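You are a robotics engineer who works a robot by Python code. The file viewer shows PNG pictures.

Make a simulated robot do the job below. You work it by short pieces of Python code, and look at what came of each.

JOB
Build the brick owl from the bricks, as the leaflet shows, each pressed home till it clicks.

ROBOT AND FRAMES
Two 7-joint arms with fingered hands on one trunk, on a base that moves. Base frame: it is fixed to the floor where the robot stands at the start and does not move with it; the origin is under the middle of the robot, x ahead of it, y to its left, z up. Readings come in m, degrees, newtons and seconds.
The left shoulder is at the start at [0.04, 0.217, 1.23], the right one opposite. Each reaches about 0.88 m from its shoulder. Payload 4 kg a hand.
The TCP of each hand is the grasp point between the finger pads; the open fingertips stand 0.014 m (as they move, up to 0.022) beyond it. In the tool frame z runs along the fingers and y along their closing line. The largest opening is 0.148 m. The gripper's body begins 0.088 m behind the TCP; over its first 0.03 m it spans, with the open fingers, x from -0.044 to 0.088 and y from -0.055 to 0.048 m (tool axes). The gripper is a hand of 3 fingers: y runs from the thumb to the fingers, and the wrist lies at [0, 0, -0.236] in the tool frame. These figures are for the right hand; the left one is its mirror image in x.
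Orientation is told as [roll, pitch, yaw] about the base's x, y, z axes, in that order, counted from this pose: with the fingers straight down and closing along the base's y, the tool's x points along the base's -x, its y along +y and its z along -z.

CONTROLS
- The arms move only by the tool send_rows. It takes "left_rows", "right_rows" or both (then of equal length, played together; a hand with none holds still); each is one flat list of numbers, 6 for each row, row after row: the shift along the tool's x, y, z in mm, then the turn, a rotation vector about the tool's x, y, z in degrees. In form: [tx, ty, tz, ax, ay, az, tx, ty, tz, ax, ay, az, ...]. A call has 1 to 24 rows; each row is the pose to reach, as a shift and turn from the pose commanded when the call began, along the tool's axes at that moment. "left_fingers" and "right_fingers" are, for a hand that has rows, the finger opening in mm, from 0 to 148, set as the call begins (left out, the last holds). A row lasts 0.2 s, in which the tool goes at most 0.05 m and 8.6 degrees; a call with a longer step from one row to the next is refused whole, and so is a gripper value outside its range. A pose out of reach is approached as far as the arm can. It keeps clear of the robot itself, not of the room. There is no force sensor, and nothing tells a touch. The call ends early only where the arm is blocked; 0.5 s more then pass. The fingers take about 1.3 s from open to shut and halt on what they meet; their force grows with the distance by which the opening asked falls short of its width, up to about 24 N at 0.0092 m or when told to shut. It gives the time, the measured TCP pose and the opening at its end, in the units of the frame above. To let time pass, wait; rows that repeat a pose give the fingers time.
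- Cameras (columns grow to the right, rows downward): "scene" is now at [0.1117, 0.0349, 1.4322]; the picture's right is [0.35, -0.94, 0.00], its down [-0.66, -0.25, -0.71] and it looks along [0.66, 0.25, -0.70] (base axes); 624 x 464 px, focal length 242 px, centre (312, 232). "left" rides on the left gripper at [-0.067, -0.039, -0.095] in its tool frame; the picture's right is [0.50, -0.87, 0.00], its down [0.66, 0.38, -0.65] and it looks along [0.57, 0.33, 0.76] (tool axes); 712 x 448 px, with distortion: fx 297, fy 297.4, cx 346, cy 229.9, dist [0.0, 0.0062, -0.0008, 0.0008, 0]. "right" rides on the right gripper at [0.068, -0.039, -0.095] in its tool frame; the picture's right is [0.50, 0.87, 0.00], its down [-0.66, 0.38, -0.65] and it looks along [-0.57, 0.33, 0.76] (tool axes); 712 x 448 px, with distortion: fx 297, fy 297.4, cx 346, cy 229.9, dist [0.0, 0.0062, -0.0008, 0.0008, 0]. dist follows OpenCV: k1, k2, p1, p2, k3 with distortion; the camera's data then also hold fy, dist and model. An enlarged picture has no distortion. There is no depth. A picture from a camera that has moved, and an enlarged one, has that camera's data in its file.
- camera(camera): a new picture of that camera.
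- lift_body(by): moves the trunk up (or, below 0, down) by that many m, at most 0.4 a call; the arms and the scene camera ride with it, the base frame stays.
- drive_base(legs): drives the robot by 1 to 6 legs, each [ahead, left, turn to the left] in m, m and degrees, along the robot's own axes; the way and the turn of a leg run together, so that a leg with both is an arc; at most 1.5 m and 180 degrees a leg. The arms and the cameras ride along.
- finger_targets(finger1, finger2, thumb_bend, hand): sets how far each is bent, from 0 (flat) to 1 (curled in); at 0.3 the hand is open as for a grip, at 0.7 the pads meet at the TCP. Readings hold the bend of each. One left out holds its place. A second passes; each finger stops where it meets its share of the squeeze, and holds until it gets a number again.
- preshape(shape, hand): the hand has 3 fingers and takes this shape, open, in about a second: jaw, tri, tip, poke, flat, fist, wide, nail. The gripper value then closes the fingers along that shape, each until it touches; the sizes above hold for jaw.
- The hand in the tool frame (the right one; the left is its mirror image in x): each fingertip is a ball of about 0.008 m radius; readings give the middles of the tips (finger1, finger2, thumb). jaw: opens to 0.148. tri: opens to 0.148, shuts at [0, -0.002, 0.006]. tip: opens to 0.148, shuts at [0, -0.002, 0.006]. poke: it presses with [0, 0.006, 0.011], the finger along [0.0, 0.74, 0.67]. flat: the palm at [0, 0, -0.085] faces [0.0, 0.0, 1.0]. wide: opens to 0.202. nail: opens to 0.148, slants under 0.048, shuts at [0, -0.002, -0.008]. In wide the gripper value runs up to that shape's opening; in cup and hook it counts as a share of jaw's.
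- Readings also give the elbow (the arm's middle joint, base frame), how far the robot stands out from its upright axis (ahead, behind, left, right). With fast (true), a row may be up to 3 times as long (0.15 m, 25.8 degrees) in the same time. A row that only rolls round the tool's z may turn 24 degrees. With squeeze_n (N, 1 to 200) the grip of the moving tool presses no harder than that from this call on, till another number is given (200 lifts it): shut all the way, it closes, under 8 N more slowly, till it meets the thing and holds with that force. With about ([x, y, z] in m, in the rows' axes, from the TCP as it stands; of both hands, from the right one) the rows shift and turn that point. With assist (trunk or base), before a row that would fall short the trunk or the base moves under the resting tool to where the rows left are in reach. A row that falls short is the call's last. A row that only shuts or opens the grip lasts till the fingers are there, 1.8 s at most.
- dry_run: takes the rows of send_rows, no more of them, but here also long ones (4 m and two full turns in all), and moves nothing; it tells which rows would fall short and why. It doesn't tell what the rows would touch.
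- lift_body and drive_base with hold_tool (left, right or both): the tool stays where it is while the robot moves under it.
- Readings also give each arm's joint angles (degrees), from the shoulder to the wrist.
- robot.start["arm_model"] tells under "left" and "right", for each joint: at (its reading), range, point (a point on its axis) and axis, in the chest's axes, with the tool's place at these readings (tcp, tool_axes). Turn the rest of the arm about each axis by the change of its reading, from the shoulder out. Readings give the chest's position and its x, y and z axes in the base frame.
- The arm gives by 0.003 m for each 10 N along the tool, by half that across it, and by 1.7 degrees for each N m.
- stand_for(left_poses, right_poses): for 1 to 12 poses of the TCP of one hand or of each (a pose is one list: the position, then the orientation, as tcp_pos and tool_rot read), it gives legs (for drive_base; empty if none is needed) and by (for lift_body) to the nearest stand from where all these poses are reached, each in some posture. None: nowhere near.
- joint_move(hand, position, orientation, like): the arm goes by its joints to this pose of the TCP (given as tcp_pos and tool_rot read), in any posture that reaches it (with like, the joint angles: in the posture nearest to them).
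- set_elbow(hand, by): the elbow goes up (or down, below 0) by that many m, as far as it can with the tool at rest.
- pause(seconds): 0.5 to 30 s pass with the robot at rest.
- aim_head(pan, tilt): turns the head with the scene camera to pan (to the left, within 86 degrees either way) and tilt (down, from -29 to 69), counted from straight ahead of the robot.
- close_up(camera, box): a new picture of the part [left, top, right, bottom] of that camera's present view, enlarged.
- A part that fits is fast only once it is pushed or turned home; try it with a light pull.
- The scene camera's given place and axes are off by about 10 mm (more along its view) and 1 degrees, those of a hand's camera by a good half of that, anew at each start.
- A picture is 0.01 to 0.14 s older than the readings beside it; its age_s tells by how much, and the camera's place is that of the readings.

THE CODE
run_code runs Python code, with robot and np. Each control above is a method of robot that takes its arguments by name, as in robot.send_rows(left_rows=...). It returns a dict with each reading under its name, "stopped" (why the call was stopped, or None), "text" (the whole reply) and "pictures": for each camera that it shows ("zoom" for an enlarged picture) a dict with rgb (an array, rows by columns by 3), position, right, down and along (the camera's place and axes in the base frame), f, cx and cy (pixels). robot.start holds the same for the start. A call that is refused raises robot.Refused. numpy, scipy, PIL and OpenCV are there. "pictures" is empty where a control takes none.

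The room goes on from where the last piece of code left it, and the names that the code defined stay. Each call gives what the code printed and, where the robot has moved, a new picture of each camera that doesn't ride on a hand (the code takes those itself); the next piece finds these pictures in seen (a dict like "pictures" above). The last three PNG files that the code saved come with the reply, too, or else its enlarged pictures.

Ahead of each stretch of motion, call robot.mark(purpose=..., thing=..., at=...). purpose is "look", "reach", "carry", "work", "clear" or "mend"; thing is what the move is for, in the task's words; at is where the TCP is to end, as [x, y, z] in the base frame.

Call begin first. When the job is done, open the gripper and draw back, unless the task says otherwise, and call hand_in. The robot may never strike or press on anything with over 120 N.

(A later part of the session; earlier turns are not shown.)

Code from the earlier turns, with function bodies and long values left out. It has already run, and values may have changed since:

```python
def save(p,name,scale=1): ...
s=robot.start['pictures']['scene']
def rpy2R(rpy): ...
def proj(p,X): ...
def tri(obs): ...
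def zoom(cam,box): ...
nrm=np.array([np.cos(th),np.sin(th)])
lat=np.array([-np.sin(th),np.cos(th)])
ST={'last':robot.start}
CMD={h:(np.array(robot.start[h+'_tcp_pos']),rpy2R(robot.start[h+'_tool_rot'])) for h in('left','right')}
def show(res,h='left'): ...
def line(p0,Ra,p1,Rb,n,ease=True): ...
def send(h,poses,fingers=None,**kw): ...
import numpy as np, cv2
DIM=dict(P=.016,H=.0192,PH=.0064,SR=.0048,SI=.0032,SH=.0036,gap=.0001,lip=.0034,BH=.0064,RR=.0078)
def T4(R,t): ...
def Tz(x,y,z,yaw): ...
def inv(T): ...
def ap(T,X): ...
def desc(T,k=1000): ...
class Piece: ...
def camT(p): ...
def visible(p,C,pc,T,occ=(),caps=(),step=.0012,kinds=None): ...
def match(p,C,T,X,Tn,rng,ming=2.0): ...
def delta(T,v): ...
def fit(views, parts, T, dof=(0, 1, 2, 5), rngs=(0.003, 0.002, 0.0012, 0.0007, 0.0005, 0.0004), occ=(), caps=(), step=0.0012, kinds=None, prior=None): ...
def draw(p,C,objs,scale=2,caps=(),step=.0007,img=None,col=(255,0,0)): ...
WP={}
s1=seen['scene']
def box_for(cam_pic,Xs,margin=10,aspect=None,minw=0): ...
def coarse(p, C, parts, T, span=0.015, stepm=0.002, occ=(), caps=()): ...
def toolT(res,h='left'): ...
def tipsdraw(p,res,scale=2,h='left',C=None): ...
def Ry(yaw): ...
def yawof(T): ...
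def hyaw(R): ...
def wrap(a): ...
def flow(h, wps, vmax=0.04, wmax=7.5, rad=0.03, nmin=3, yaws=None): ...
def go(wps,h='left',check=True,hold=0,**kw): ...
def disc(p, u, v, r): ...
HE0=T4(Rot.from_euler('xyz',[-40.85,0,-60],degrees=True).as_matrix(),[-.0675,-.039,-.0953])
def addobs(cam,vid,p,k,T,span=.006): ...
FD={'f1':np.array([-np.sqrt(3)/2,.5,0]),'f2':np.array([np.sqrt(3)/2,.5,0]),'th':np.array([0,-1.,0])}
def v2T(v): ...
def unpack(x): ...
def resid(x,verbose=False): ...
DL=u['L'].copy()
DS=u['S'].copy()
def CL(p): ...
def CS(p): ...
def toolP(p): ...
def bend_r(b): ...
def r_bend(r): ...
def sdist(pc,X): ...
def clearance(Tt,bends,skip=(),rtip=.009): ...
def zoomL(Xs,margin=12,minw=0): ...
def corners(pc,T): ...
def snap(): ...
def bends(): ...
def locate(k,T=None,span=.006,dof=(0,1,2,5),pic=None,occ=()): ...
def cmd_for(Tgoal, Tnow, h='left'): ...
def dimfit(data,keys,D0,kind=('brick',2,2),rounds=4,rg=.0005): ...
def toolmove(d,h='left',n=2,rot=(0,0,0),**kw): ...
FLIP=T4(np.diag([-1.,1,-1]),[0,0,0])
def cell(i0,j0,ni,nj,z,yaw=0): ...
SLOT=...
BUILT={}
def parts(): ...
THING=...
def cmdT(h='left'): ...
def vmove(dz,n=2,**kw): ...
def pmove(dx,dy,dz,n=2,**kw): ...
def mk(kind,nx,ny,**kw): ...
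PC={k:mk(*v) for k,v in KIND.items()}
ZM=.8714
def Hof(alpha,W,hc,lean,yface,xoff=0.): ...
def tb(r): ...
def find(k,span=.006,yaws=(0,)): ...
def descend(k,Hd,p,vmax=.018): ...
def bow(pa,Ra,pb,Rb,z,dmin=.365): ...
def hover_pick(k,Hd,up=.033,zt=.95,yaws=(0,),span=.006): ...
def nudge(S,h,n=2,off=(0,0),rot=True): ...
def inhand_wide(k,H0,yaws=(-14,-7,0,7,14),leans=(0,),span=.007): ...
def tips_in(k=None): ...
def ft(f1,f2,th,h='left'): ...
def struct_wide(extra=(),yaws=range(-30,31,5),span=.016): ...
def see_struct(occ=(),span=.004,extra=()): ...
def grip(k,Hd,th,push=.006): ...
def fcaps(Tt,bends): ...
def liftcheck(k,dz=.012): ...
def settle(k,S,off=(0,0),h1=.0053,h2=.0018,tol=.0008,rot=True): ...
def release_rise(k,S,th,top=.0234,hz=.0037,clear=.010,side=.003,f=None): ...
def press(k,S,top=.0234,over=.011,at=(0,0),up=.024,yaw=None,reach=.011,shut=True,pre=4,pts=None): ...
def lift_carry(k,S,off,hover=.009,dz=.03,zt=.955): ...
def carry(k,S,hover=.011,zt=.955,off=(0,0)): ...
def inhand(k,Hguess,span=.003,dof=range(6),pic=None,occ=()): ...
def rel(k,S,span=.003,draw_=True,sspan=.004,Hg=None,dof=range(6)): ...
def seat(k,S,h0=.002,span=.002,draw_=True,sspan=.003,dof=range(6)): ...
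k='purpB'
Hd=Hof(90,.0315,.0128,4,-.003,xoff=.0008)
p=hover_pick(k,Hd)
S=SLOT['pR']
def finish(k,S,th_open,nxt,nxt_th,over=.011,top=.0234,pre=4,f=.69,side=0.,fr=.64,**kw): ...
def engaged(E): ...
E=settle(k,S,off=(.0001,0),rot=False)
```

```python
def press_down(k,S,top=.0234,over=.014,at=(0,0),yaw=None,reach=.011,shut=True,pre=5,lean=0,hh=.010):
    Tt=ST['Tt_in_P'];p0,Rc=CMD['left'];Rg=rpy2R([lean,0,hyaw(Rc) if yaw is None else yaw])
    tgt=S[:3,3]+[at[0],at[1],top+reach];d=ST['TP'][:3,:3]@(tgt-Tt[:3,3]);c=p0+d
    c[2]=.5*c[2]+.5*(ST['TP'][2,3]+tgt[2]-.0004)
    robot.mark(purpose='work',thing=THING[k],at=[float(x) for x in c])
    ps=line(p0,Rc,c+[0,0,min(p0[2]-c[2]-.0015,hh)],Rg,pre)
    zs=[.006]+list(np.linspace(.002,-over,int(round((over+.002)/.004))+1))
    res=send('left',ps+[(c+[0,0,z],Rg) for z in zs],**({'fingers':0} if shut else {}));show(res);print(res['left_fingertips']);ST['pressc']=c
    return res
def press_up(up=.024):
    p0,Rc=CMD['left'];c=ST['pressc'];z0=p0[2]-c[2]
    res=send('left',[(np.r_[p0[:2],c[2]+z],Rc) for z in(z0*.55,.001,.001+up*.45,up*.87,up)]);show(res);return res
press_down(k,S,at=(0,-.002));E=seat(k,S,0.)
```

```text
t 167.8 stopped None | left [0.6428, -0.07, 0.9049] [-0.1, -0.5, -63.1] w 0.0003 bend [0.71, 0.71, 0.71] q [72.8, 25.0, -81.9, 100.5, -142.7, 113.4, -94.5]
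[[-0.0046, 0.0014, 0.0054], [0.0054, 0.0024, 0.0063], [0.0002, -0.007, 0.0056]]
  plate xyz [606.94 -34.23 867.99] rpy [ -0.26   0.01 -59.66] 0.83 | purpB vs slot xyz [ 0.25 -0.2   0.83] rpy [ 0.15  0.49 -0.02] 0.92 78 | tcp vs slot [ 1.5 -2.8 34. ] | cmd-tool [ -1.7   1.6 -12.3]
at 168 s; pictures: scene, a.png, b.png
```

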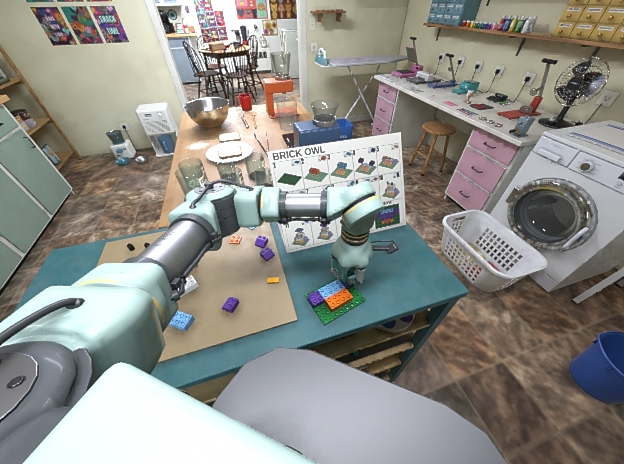

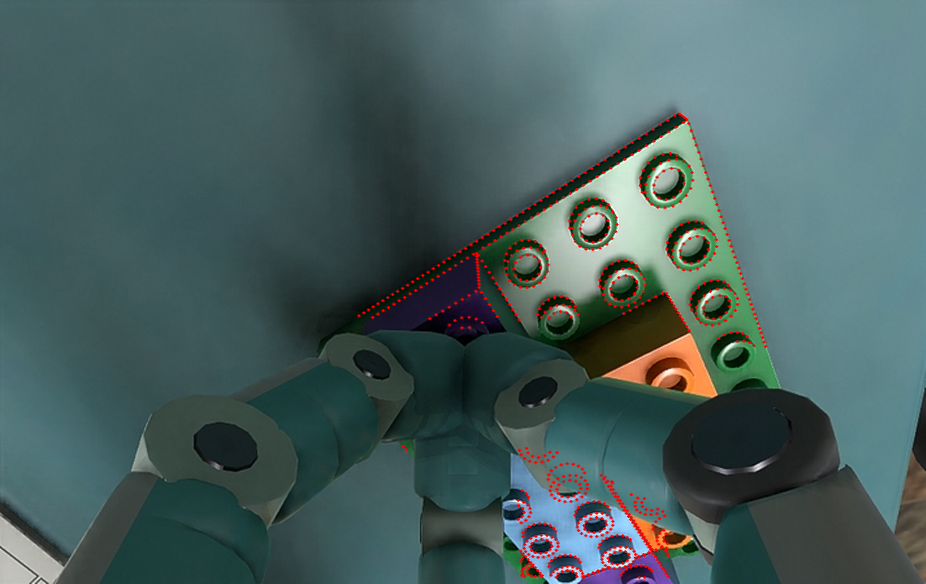

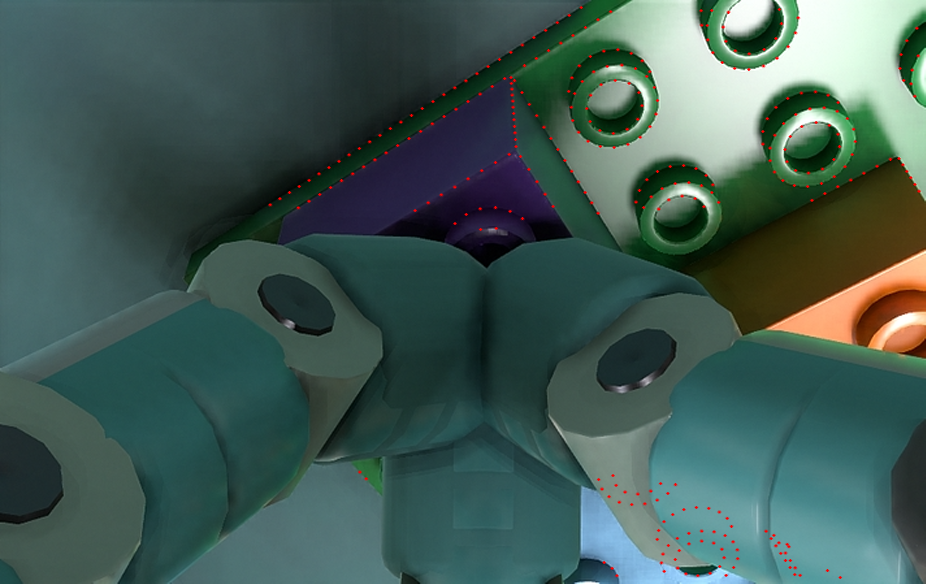

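```python
press_up()
robot.mark(purpose='reach',thing=THING['tileB'],at=[0.645,0.13,0.882]);ft(.69,.69,.585)
E=seat(k,S,0.)
if abs(E[2,3])<.0006: BUILT[k]=S.copy();print('SEATED')
```

```text
t 169.5 stopped None | left [0.6415, -0.0673, 0.9296] [-0.1, 0.1, -63.0] w 0.0003 bend [0.71, 0.71, 0.7] q [76.2, 25.2, -82.0, 102.1, -140.5, 115.9, -94.2]
t 170.5 bend [0.69, 0.69, 0.58] tips [[-9.6, 4.7, 5.8], [8.0, 5.4, 6.1], [-0.7, -29.9, 5.9]] w 0.0209 
  plate xyz [607.05 -33.06 869.92] rpy [ -0.15   0.1  -59.76] 0.91 | purpB vs slot xyz [-0.02  0.03 -0.12] rpy [-0.12  0.04 -0.08] 0.94 280 | tcp vs slot [ 0.  -2.5 58.9] | cmd-tool [-1.3 -0.8 -1. ]
SEATED
at 170 s; pictures: scene, a.png, b.png
```

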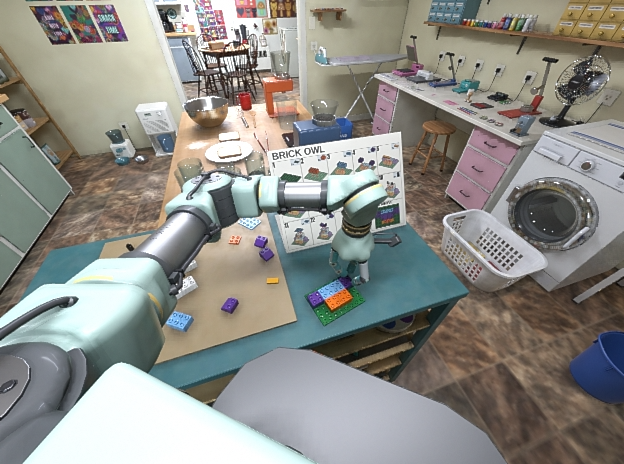

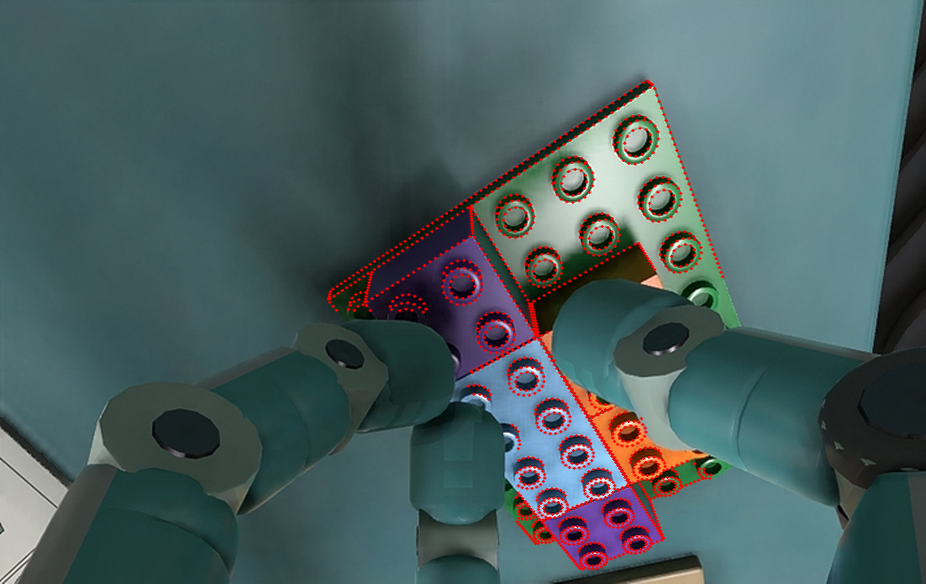

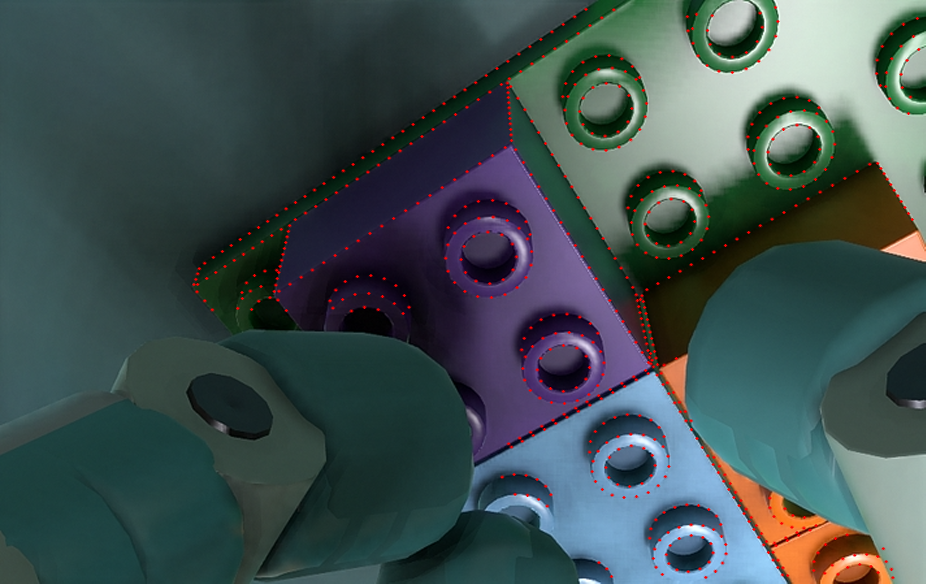

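```python
def calib(p,D):
    C=camT(p)@D;q=dict(p);q.update(position=C[:3,3],right=C[:3,0],down=C[:3,1],along=C[:3,2]);return q
sa,sb=calib(s,DS),calib(s1,DS);LEAF={}
for n,a,b in(('TL',(371,127.5),(270,150.5)),('TR',(506.5,130.5),(401,132)),('BL',(363,219),(286.5,252)),('BR',(487,224.5),(406.5,225))):
    LEAF[n],e=tri([(sa,*a),(sb,*b)]);print(n,LEAF[n],e,'d,u',LEAF[n][:2]@nrm,LEAF[n][:2]@lat)
def leaf_gap(Tt):
    a=np.linspace(0,1,25)[:,None,None];b=np.linspace(0,1,18)[None,:,None]
    X=((LEAF['BL']*(1-a)+LEAF['BR']*a)*(1-b)+(LEAF['TL']*(1-a)+LEAF['TR']*a)*b).reshape(-1,3)
    sp=[((0,0,-.11),.058),((0,0,-.16),.048),((0,0,-.236),.06),((-.078,-.045,-.105),.03),((.05,.03,-.04),.018),((-.05,.03,-.04),.018),((0,-.062,-.045),.018)]
    return min(np.linalg.norm(X-ap(Tt,np.array(c)),axis=1).min()-r for c,r in sp)
_go=go
def go(wps,h='left',**kw):
    ps=flow(h,wps,**{a:b for a,b in kw.items() if a in('vmax','wmax','rad')});g=min(leaf_gap(T4(R,p)) for p,R in ps)
    if g<.04: print('leaflet gap',round(g,3))
    if g<.012: raise RuntimeError('too near the leaflet')
    return _go(wps,h,**kw)
k='tileB';WP[k]=WP[k]@Tz(0,0,0,180);Hd=Hof(90,.0155,.0045,0,-.0035)
_flow=flow
def flow(h,wps,wmax=7.8,**kw): return _flow(h,wps,wmax=wmax,**kw)
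p=hover_pick(k,Hd,up=.028)
```

```text
TL [0.9538 0.1449 1.1104] [0.0031, 0.0031] d,u 0.9518395403671108 -0.15696547599150468
TR [ 1.0073 -0.2542  1.1365] [0.001, 0.001] d,u 0.8794875332768861 -0.5530105026853424
BL [0.7714 0.1009 0.8615] [0.0014, 0.0014] d,u 0.7648120697486879 -0.14241386292248728
BR [ 0.8645 -0.297   0.8825] [0.0001, 0.0001] d,u 0.7303661322530415 -0.549613876109863
hand yaw 92.6 {'tileB': np.float64(1.9)}
t 176.2 stopped None | left [0.6457, 0.1297, 0.9097] [0.1, 0.0, 92.7] w 0.021 bend [0.69, 0.69, 0.58] q [58.9, 54.6, -65.6, 121.5, -146.9, 120.2, 45.6]
elbow [0.5851, 0.4037, 1.1198]
tileB xyz [656.2  133.14 870.79] rpy [ 0.    0.   92.35] 0.77 0.069 107 moved [-1.1  3.3 -0.6] cmd-tool [-0.  -0.5  1. ]
at 176 s; pictures: scene, a.png
```

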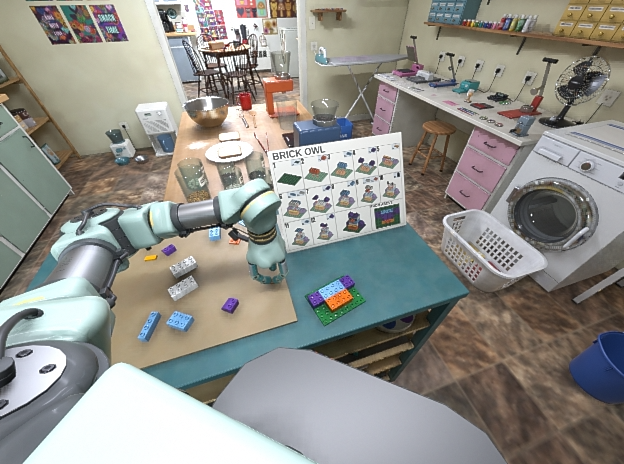

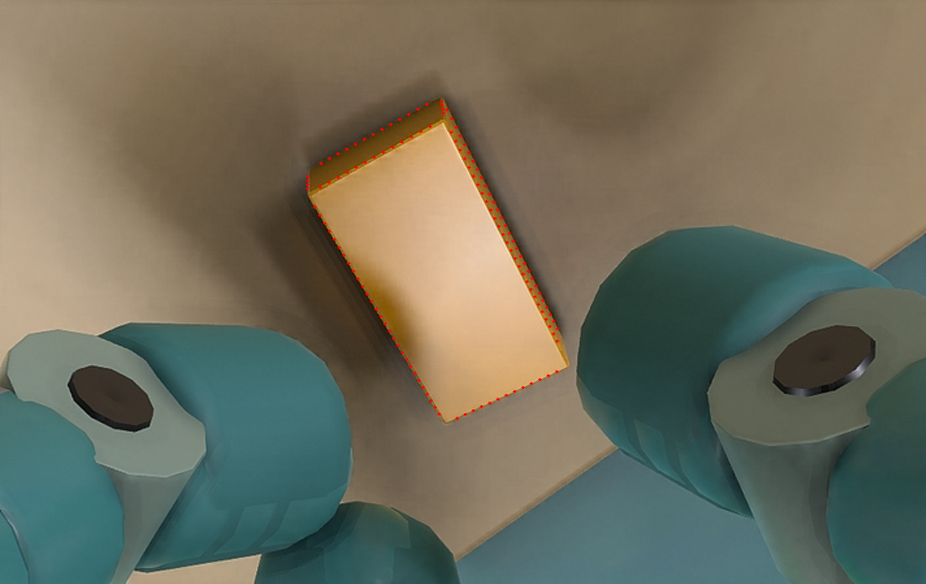

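```python
pz=zoomL(corners(PC[k],WP[k]),2)
D1=dict(DIM);D1['PH']=.0061
D,Ts=dimfit([(pz,CL(pz),WP[k]@Tz(0,0,.0003,0),())],['PH','gap'],D1,kind=('tile',2,1),rounds=5,rg=.0006);print(desc(Ts[0]))
save(draw(pz,CL(pz),[(Piece('tile',2,1,D=D),Ts[0])],step=.001,scale=2),'a.png')
```

```text
{'PH': np.float64(7.43), 'gap': np.float64(0.04)} {np.str_('side'): [-0.15, -0.08, 0.3], np.str_('bot'): [-0.03, -0.0, 0.02], np.str_('top'): [-0.03, -0.0, 0.04]}
xyz [655.57 130.74 865.39] rpy [-1.56  1.31 92.43]
at 176 s; pictures: a.png
```

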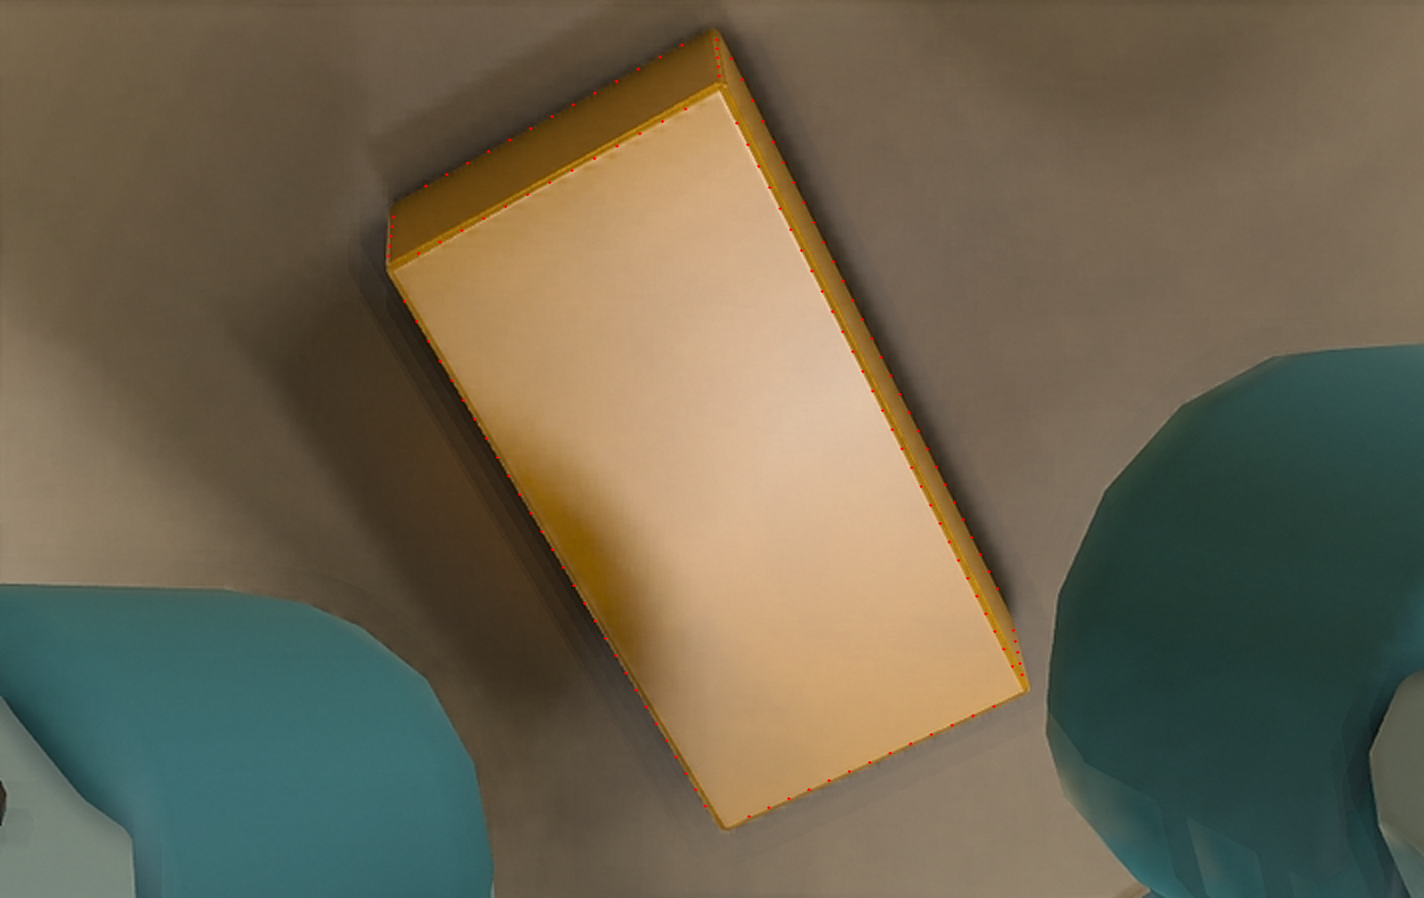

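```python
T,inf,p=locate(k,WP[k],span=0,pic=p,dof=(0,1,2,5));WP[k]=T
descend(k,Hd,p);print(ST['last']['left_fingertips']);snap();H,inf,p=inhand(k,Hd,dof=(0,1,2,5));ST['H']=H;tips_in();print('cmd-tool',(CMD['left'][0]-toolP(p)[:3,3])*1e3)
H=grip(k,H,.68,push=.008)
```

```text
clear {'tileB': np.float64(1.9)}
t 177.4 stopped None | left [0.6442, 0.1324, 0.8846] [0.2, 0.0, 92.7] w 0.021 bend [0.69, 0.69, 0.58] q [55.4, 54.5, -66.1, 120.3, -148.4, 116.7, 46.3]
[[-0.0096, 0.0047, 0.0058], [0.008, 0.0054, 0.0061], [-0.0007, -0.0299, 0.0059]]
tileB in tool [ -0.37 -12.11  11.82] lean x,y [ 0. -0.] yaw -0.5 0.97 0.025 88
tips in piece [[9.1, 16.9, 6.0], [-8.5, 17.4, 5.7], [0.5, -17.8, 5.9]]
cmd-tool [ 0.9215  1.5548 -1.1043]
t 178.7 bend [0.69, 0.69, 0.67] tips [[-9.6, 4.7, 5.8], [8.6, 6.4, 6.0], [0.6, -13.0, 6.0]] w 0.0053 
tileB in tool [-0.45 -6.02 13.91] lean x,y [-0.69  2.25] yaw 1.15 1.0 0.019 31
tips in piece [[9.3, 10.2, 8.6], [-8.9, 12.3, 8.3], [-1.3, -7.3, 7.6]]
at 179 s; pictures: scene, b.png
```

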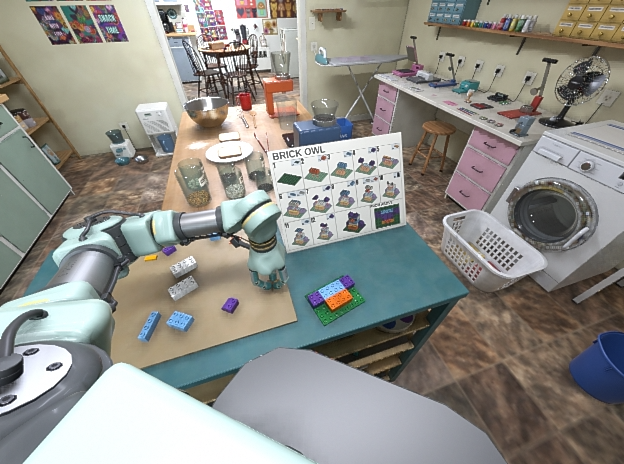

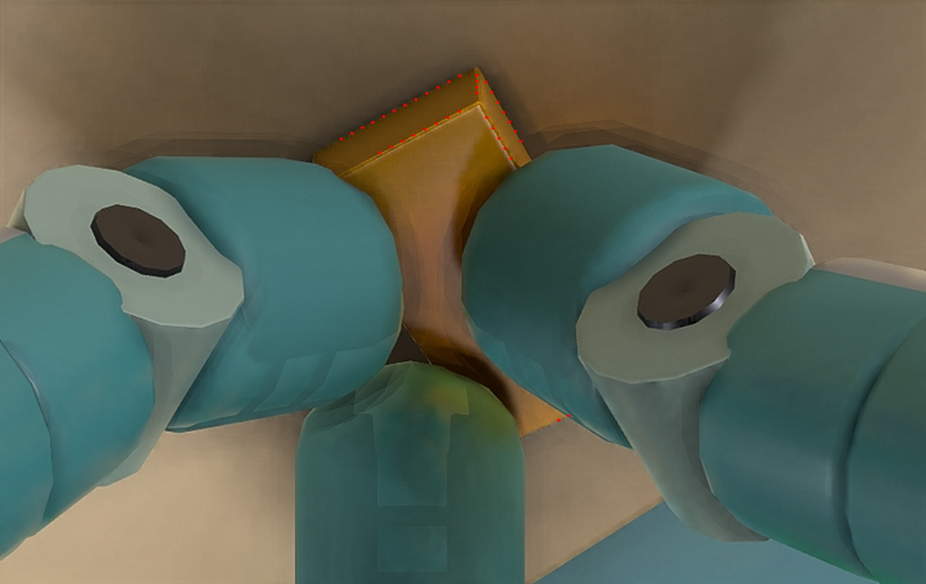

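```python
robot.mark(purpose='mend',thing=THING[k],at=[0.655,0.132,0.875])
vmove(.038,n=3)
res=robot.preshape(shape='nail',hand='left');ST['last']=res;print(res['left_fingertips'],res['left_bend'],res['left_gripper_width'])
p0,Rc=CMD['left'];res=send('left',line(p0,Rc,p0+[.003,0,-.016],Rc,5),fingers=36);show(res);print(res['left_fingertips'])
snap();zl=zoom('left',[200,90,520,291]);save(tipsdraw(zl,res,C=toolT(res)@HE0@DL),'a.png')
zs=zoom('scene',[215,225,319,302]);save(tipsdraw(zs,res,C=CS(zs)),'b.png')
r3=robot.camera(camera='right')['pictures']['right'];print(proj(r3,res['left_tcp_pos']))
```

```text
cmd z 920.3 t 179.9 stopped None | left [0.6448, 0.1345, 0.9191] [0.1, 0.1, 92.7] w 0.0052 bend [0.67, 0.68, 0.69] q [60.2, 55.4, -65.5, 122.3, -145.9, 121.1, 45.4]
[[-0.0668, 0.0394, 0.0082], [0.0696, 0.0398, 0.0069], [0.0004, -0.0765, 0.0083]] [0.32, 0.31, 0.33] 0.1385
t 182.4 stopped None | left [0.6496, 0.1333, 0.904] [0.1, 0.1, 92.7] w 0.0646 bend [0.6, 0.59, 0.49] q [58.4, 55.1, -65.9, 120.8, -146.7, 118.9, 45.3]
[[-0.0277, 0.0154, -0.0072], [0.0289, 0.0173, -0.005], [-0.0003, -0.0461, 0.0062]]
[[705.531  236.6239]]
at 183 s; pictures: scene, a.png, b.png
```

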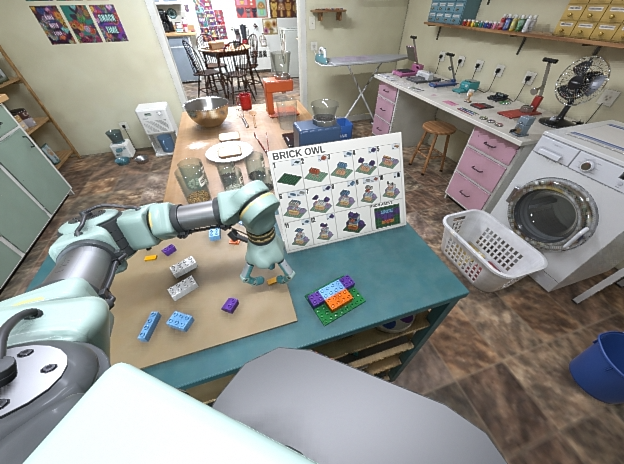

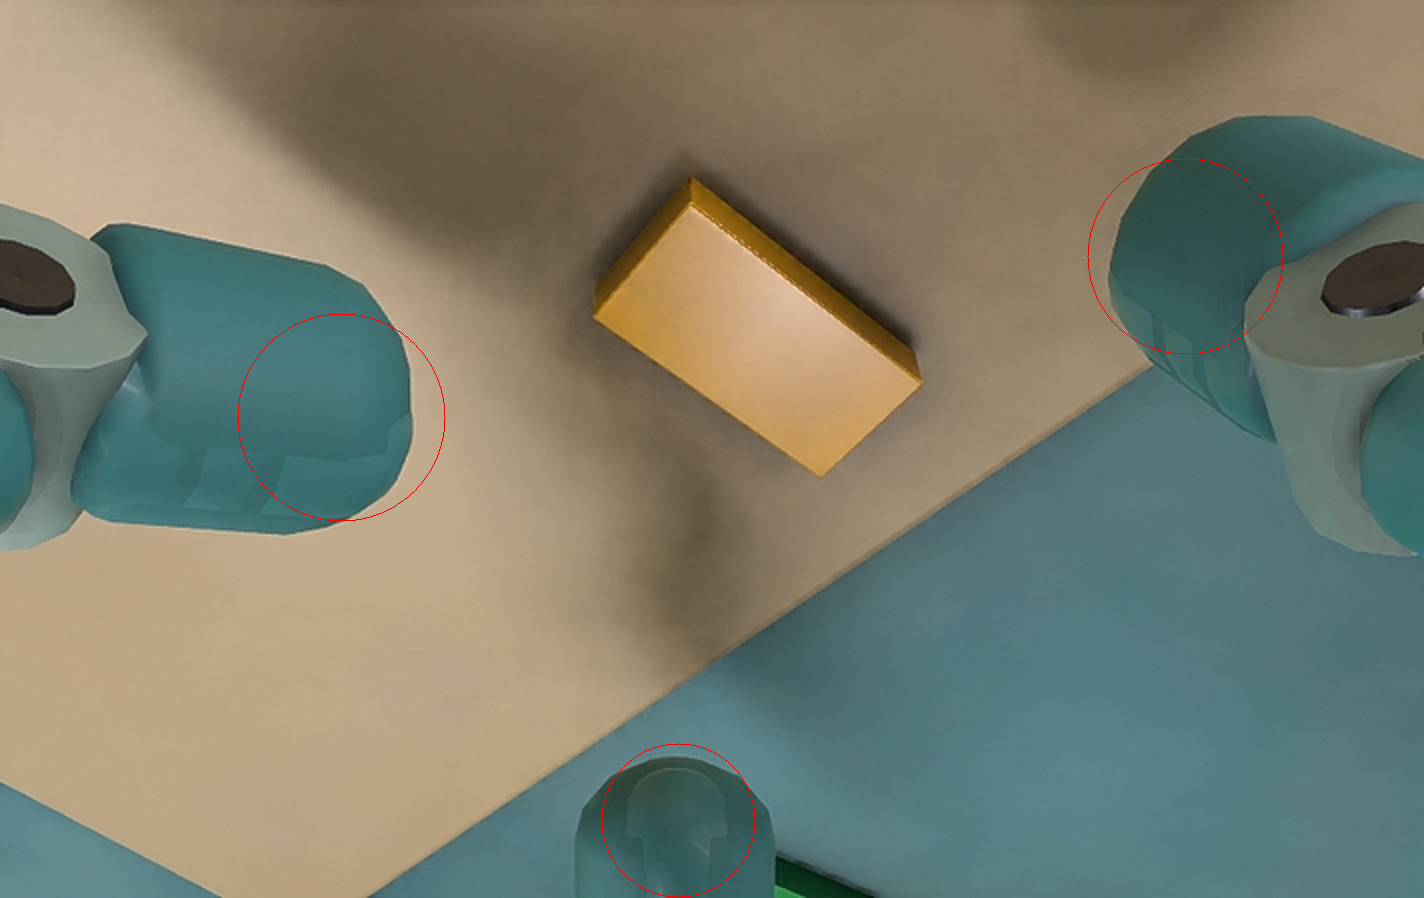

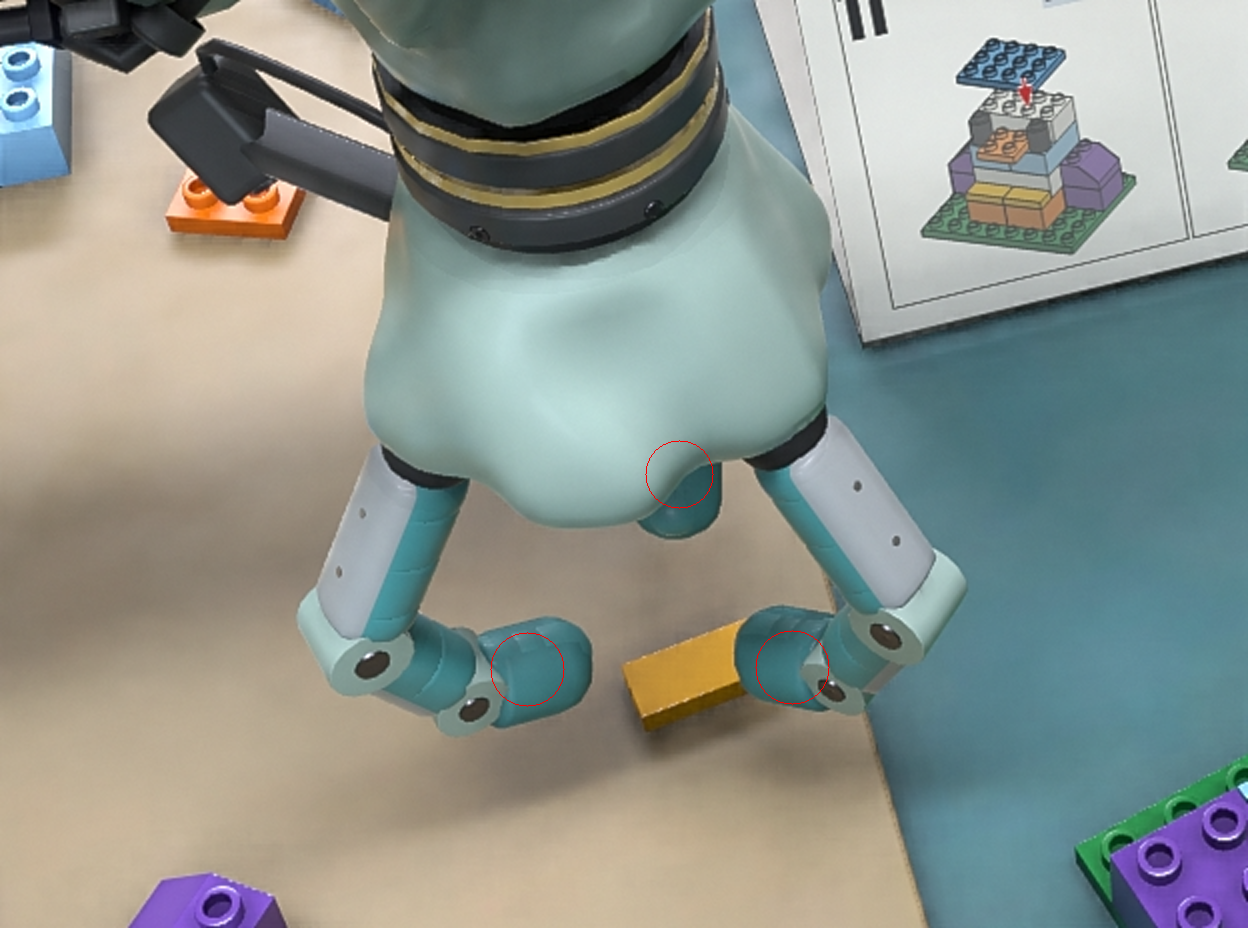

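```python
res=robot.pause(seconds=.5);ST['last']=res;show(res);print(res['left_fingertips'],res['left_shape'])
snap();zl=zoom('left',[200,90,520,291]);save(tipsdraw(zl,res,C=toolT(res)@HE0@DL),'a.png')
zs=zoom('scene',[215,225,319,302]);save(tipsdraw(zs,res,C=CS(zs)),'b.png')
_fc=fcaps
def fcaps(Tt,bends):
    if ST['last']['left_shape']!='nail': return _fc(Tt,bends)
    out=[]
    for f,t in zip(('f1','f2','th'),ST['last']['left_fingertips']):
        e=FD[f];t=np.array(t);a=np.radians(np.interp(t[2],[-.008,.006],[72,25]));u_=e*np.sin(a)+np.array([0,0,-np.cos(a)]);dj=t+u_*.0246
        mj=dj+.034*(e*np.sin(a*.55)+np.array([0,0,-np.cos(a*.55)]))
        P3=ap(Tt,[t+u_*.005,dj,mj,e*.034+[0,0,-.09]]);out+=[(P3[0],P3[1],.012),(P3[1],P3[2],.0125),(P3[2],P3[3],.0145)]
    return out
WP[k]=Tz(.652,.131,ZM,115);best=None;pz=zoom('left',[280,90,460,203])
for dy in(-8,0,8):
    T,inf,_=locate(k,WP[k]@Tz(0,0,0,dy),span=.012,pic=pz,dof=(0,1,5))
    if best is None or inf['inl']>best[1]['inl']: best=(T,inf)
print(desc(best[0]),best[1]);WP[k]=best[0];save(draw(pz,CL(pz),[(PC[k],WP[k])],step=.001,scale=1.3),'c.png')
```

```text
t 183.6 stopped None | left [0.6495, 0.1333, 0.904] [0.1, 0.1, 92.7] w 0.0366 bend [0.65, 0.65, 0.53] q [58.4, 55.1, -65.9, 120.8, -146.7, 118.9, 45.3]
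[[-0.0222, 0.0134, -0.0084], [0.0226, 0.0135, -0.0078], [0.0006, -0.0262, -0.0075]] nail
xyz [655.39 133.25 871.4 ] rpy [  0.     0.   114.05] {'n': 105, 'inl': 0.92, 'med': 0.029, 'sd': array([0.01, 0.02, 1.3 ])}
at 184 s; pictures: scene, a.png, b.png, c.png
```

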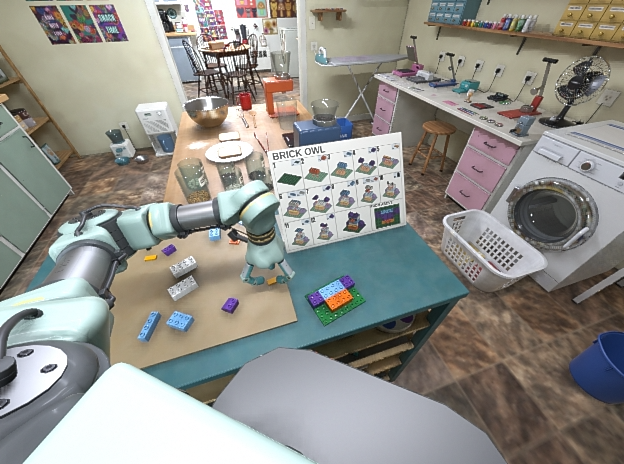

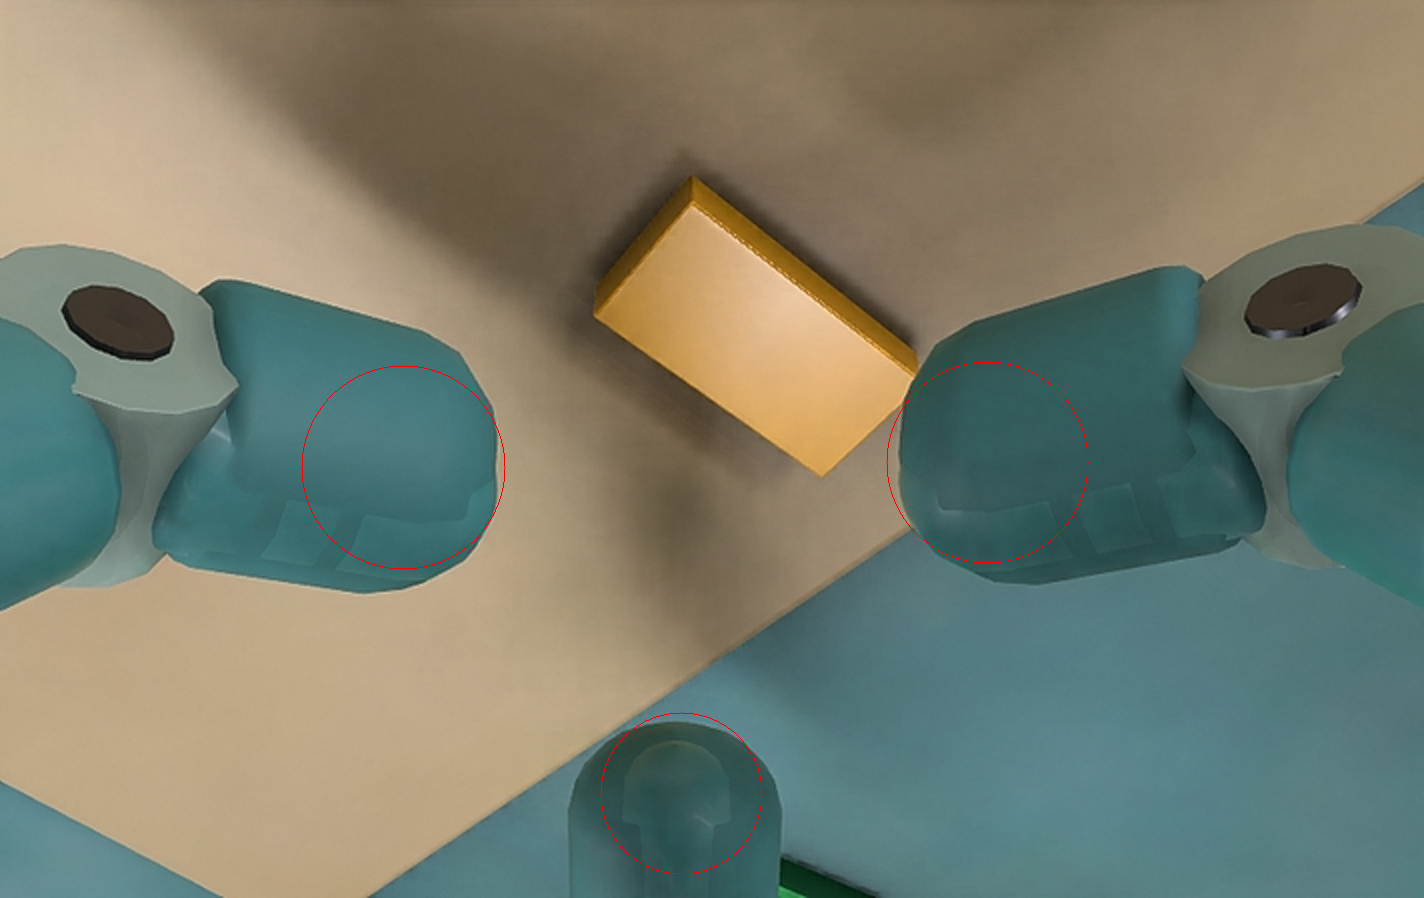

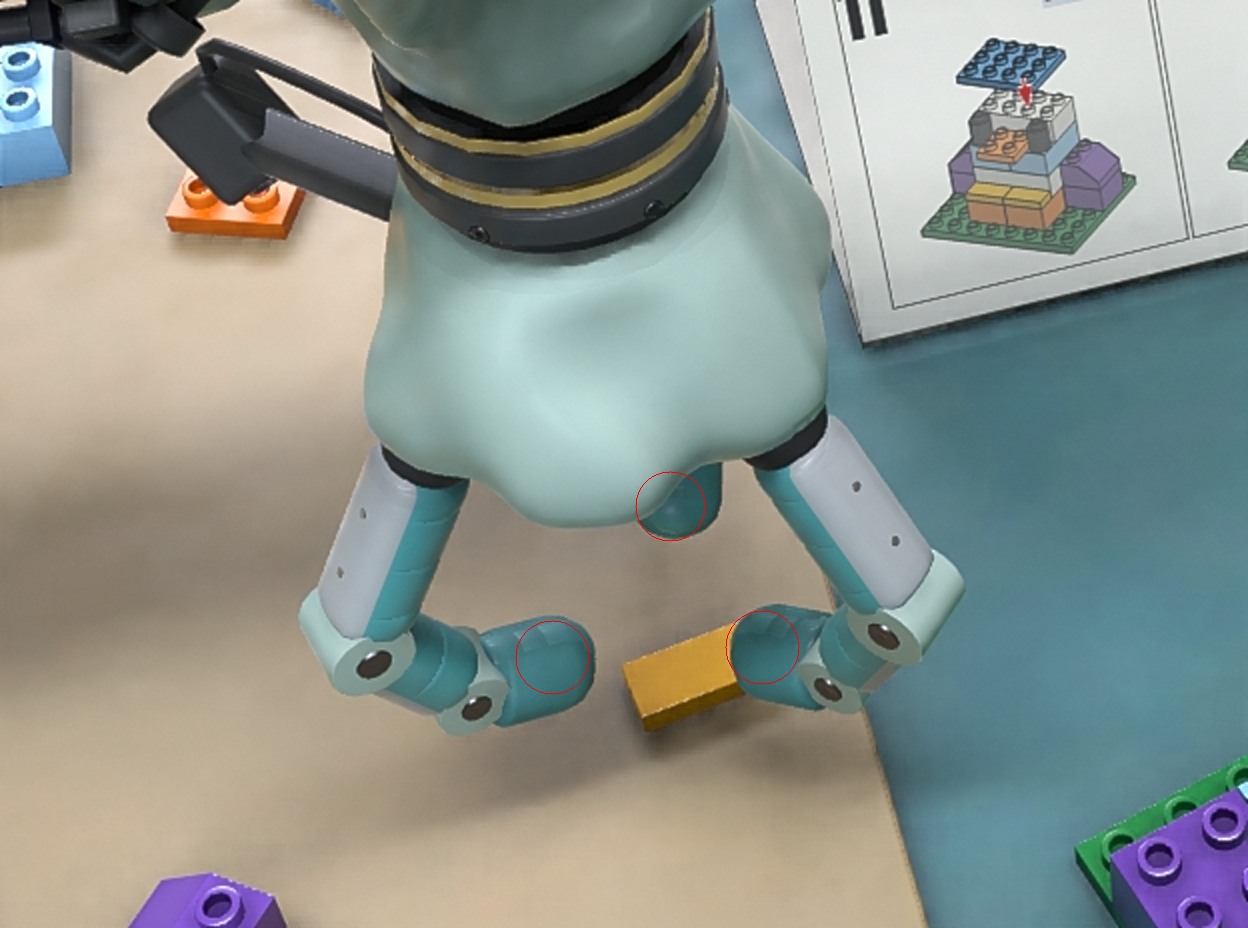

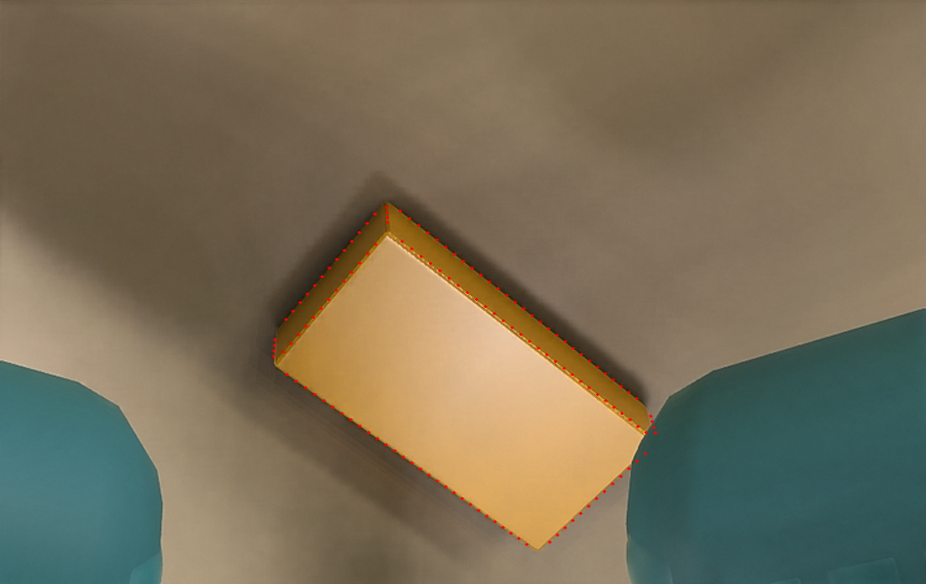

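```python
robot.mark(purpose='reach',thing=THING[k],at=[0.651,0.131,0.872])
Hd=T4(FLIP[:3,:3],[0,-.0045,-.0005]);G=WP[k]@inv(Hd);p=pz
pc_=CMD['left'][0]+G[:3,3]-toolP(p)[:3,3];pc_[2]=G[2,3]-.0004
res=go([(pc_+[0,0,.018],G[:3,:3]),(pc_,G[:3,:3])],vmax=.012,rad=.006);show(res);print(res['left_fingertips'])
snap();H,inf,p=inhand(k,T4(FLIP[:3,:3],[0,-.0045,.002]),dof=(0,1,2,5));ST['H']=H;tips_in();print('cmd-tool',(CMD['left'][0]-toolP(p)[:3,3])*1e3)
save(draw(p,CL(p),[(PC[k],toolP(p)@H)],step=.001,scale=1.3,caps=fcaps(toolP(p),bends())),'a.png')
```

```text
t 185.2 stopped None | left [0.6523, 0.1317, 0.8707] [0.1, 0.1, 114.2] w 0.0366 bend [0.65, 0.65, 0.54] q [51.5, 53.0, -62.3, 118.0, -151.8, 118.4, 64.4]
[[-0.0222, 0.0134, -0.0084], [0.0226, 0.0135, -0.0078], [0.0005, -0.0267, -0.0077]]
tileB in tool [ 0.67 -4.86 -0.2 ] lean x,y [-0. -0.] yaw -0.18 1.0 0.021 111
tips in piece [[22.8, 18.3, 8.2], [-22.0, 18.3, 7.6], [0.2, -21.8, 7.5]]
cmd-tool [ 0.0194 -1.5628 -0.5552]
at 185 s; pictures: scene, a.png
```

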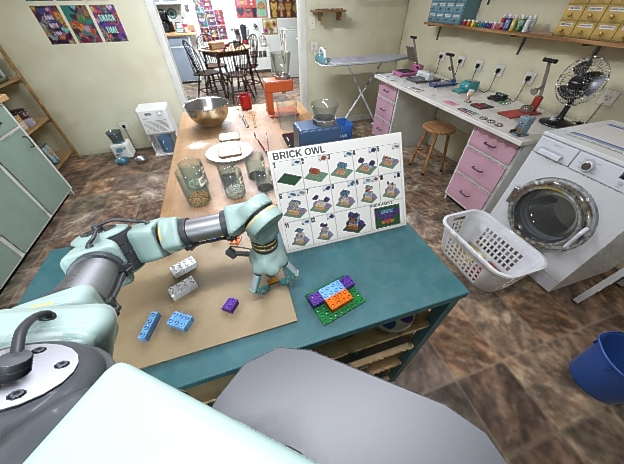

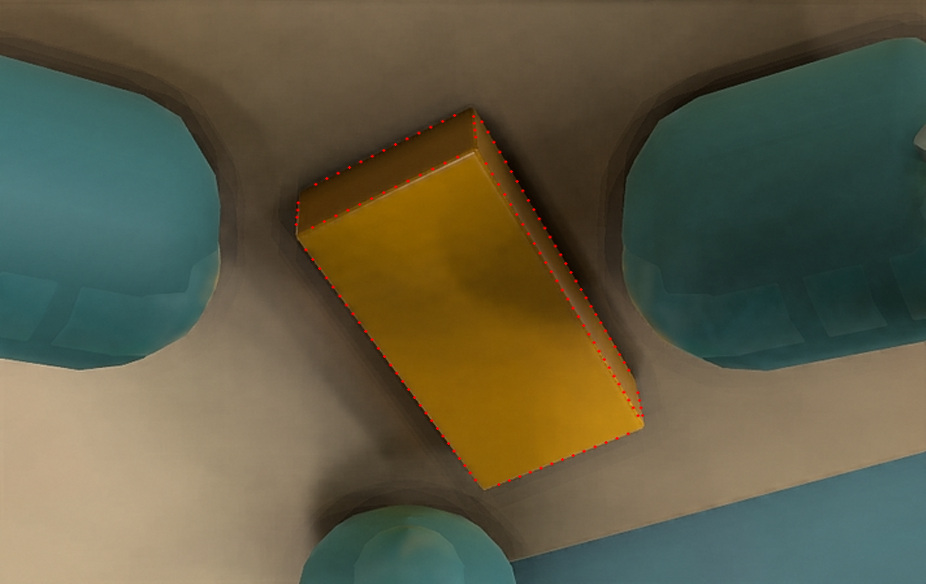

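```python
res=vmove(-.003,n=2);print(res['left_fingertips'])
snap();H,inf,p=inhand(k,T4(FLIP[:3,:3],[0.0006,-.0048,-.002]),dof=(0,1,2,5));ST['H']=H;tips_in();print('cmd-tool',(CMD['left'][0]-toolP(p)[:3,3])*1e3)
save(draw(p,CL(p),[(PC[k],toolP(p)@H)],step=.001,scale=1.3,caps=fcaps(toolP(p),bends())),'a.png')
```

```text
cmd z 867.5 t 185.9 stopped None | left [0.6512, 0.1314, 0.8698] [0.1, 0.1, 114.2] w 0.0366 bend [0.65, 0.65, 0.54] q [51.2, 52.8, -62.4, 117.8, -152.0, 118.1, 64.5]
[[-0.0222, 0.0134, -0.0084], [0.0226, 0.0135, -0.0078], [0.0005, -0.0267, -0.0077]]
tileB in tool [ 0.29 -4.56 -2.79] lean x,y [-0.  0.] yaw -0.19 1.0 0.019 111
tips in piece [[22.4, 18.0, 5.6], [-22.4, 18.0, 5.0], [-0.1, -22.1, 4.9]]
cmd-tool [ 1.0741  0.4262 -0.5612]
at 186 s; pictures: scene, a.png
```

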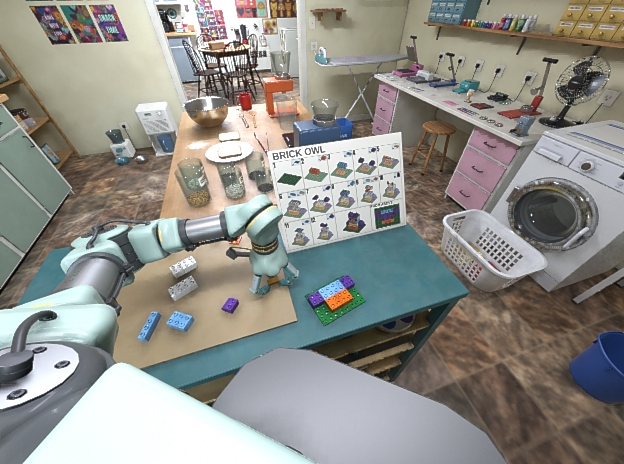

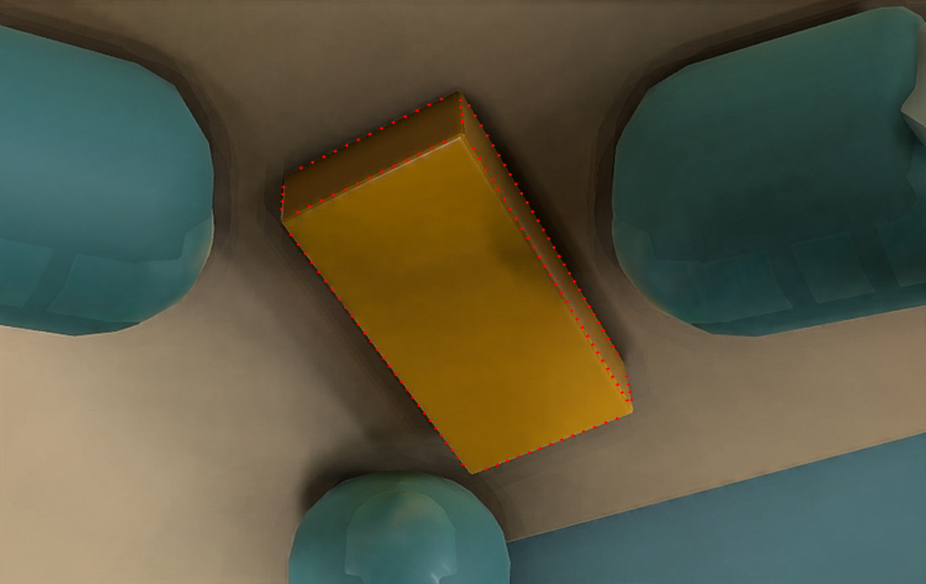

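```python
def probe(dz,zg):
    res=vmove(dz,n=2);print(res['left_fingertips'])
    snap();H,inf,p=inhand(k,T4(FLIP[:3,:3],[0.0003,-.0046,zg]),dof=(0,1,2,5));ST['H']=H;tips_in();print('cmd-tool',(CMD['left'][0]-toolP(p)[:3,3])*1e3)
    zl=zoom('left',[200,110,520,311]);save(draw(zl,CL(zl),[(PC[k],toolP(p)@H)],step=.001,scale=1.6,caps=fcaps(toolP(p),bends())),'a.png');return H
H=probe(-.003,-.005)
zs=zoom('scene',[215,235,319,312]);save(zs,'b.png',2)
```

```text
cmd z 864.5 t 186.6 stopped None | left [0.6516, 0.1309, 0.8685] [0.0, 0.2, 114.2] w 0.0372 bend [0.65, 0.65, 0.54] q [51.1, 52.7, -62.4, 117.6, -152.1, 117.9, 64.5]
[[-0.0231, 0.0126, -0.0087], [0.0229, 0.0135, -0.0079], [0.0005, -0.0267, -0.0077]]
tileB in tool [-0.22 -4.92 -3.84] lean x,y [-0.  0.] yaw -0.17 1.0 0.019 111
tips in piece [[22.8, 17.6, 4.9], [-23.2, 18.4, 4.1], [-0.7, -21.8, 3.9]]
cmd-tool [ 0.6642  0.5795 -3.217 ]
at 187 s; pictures: scene, a.png, b.png
```

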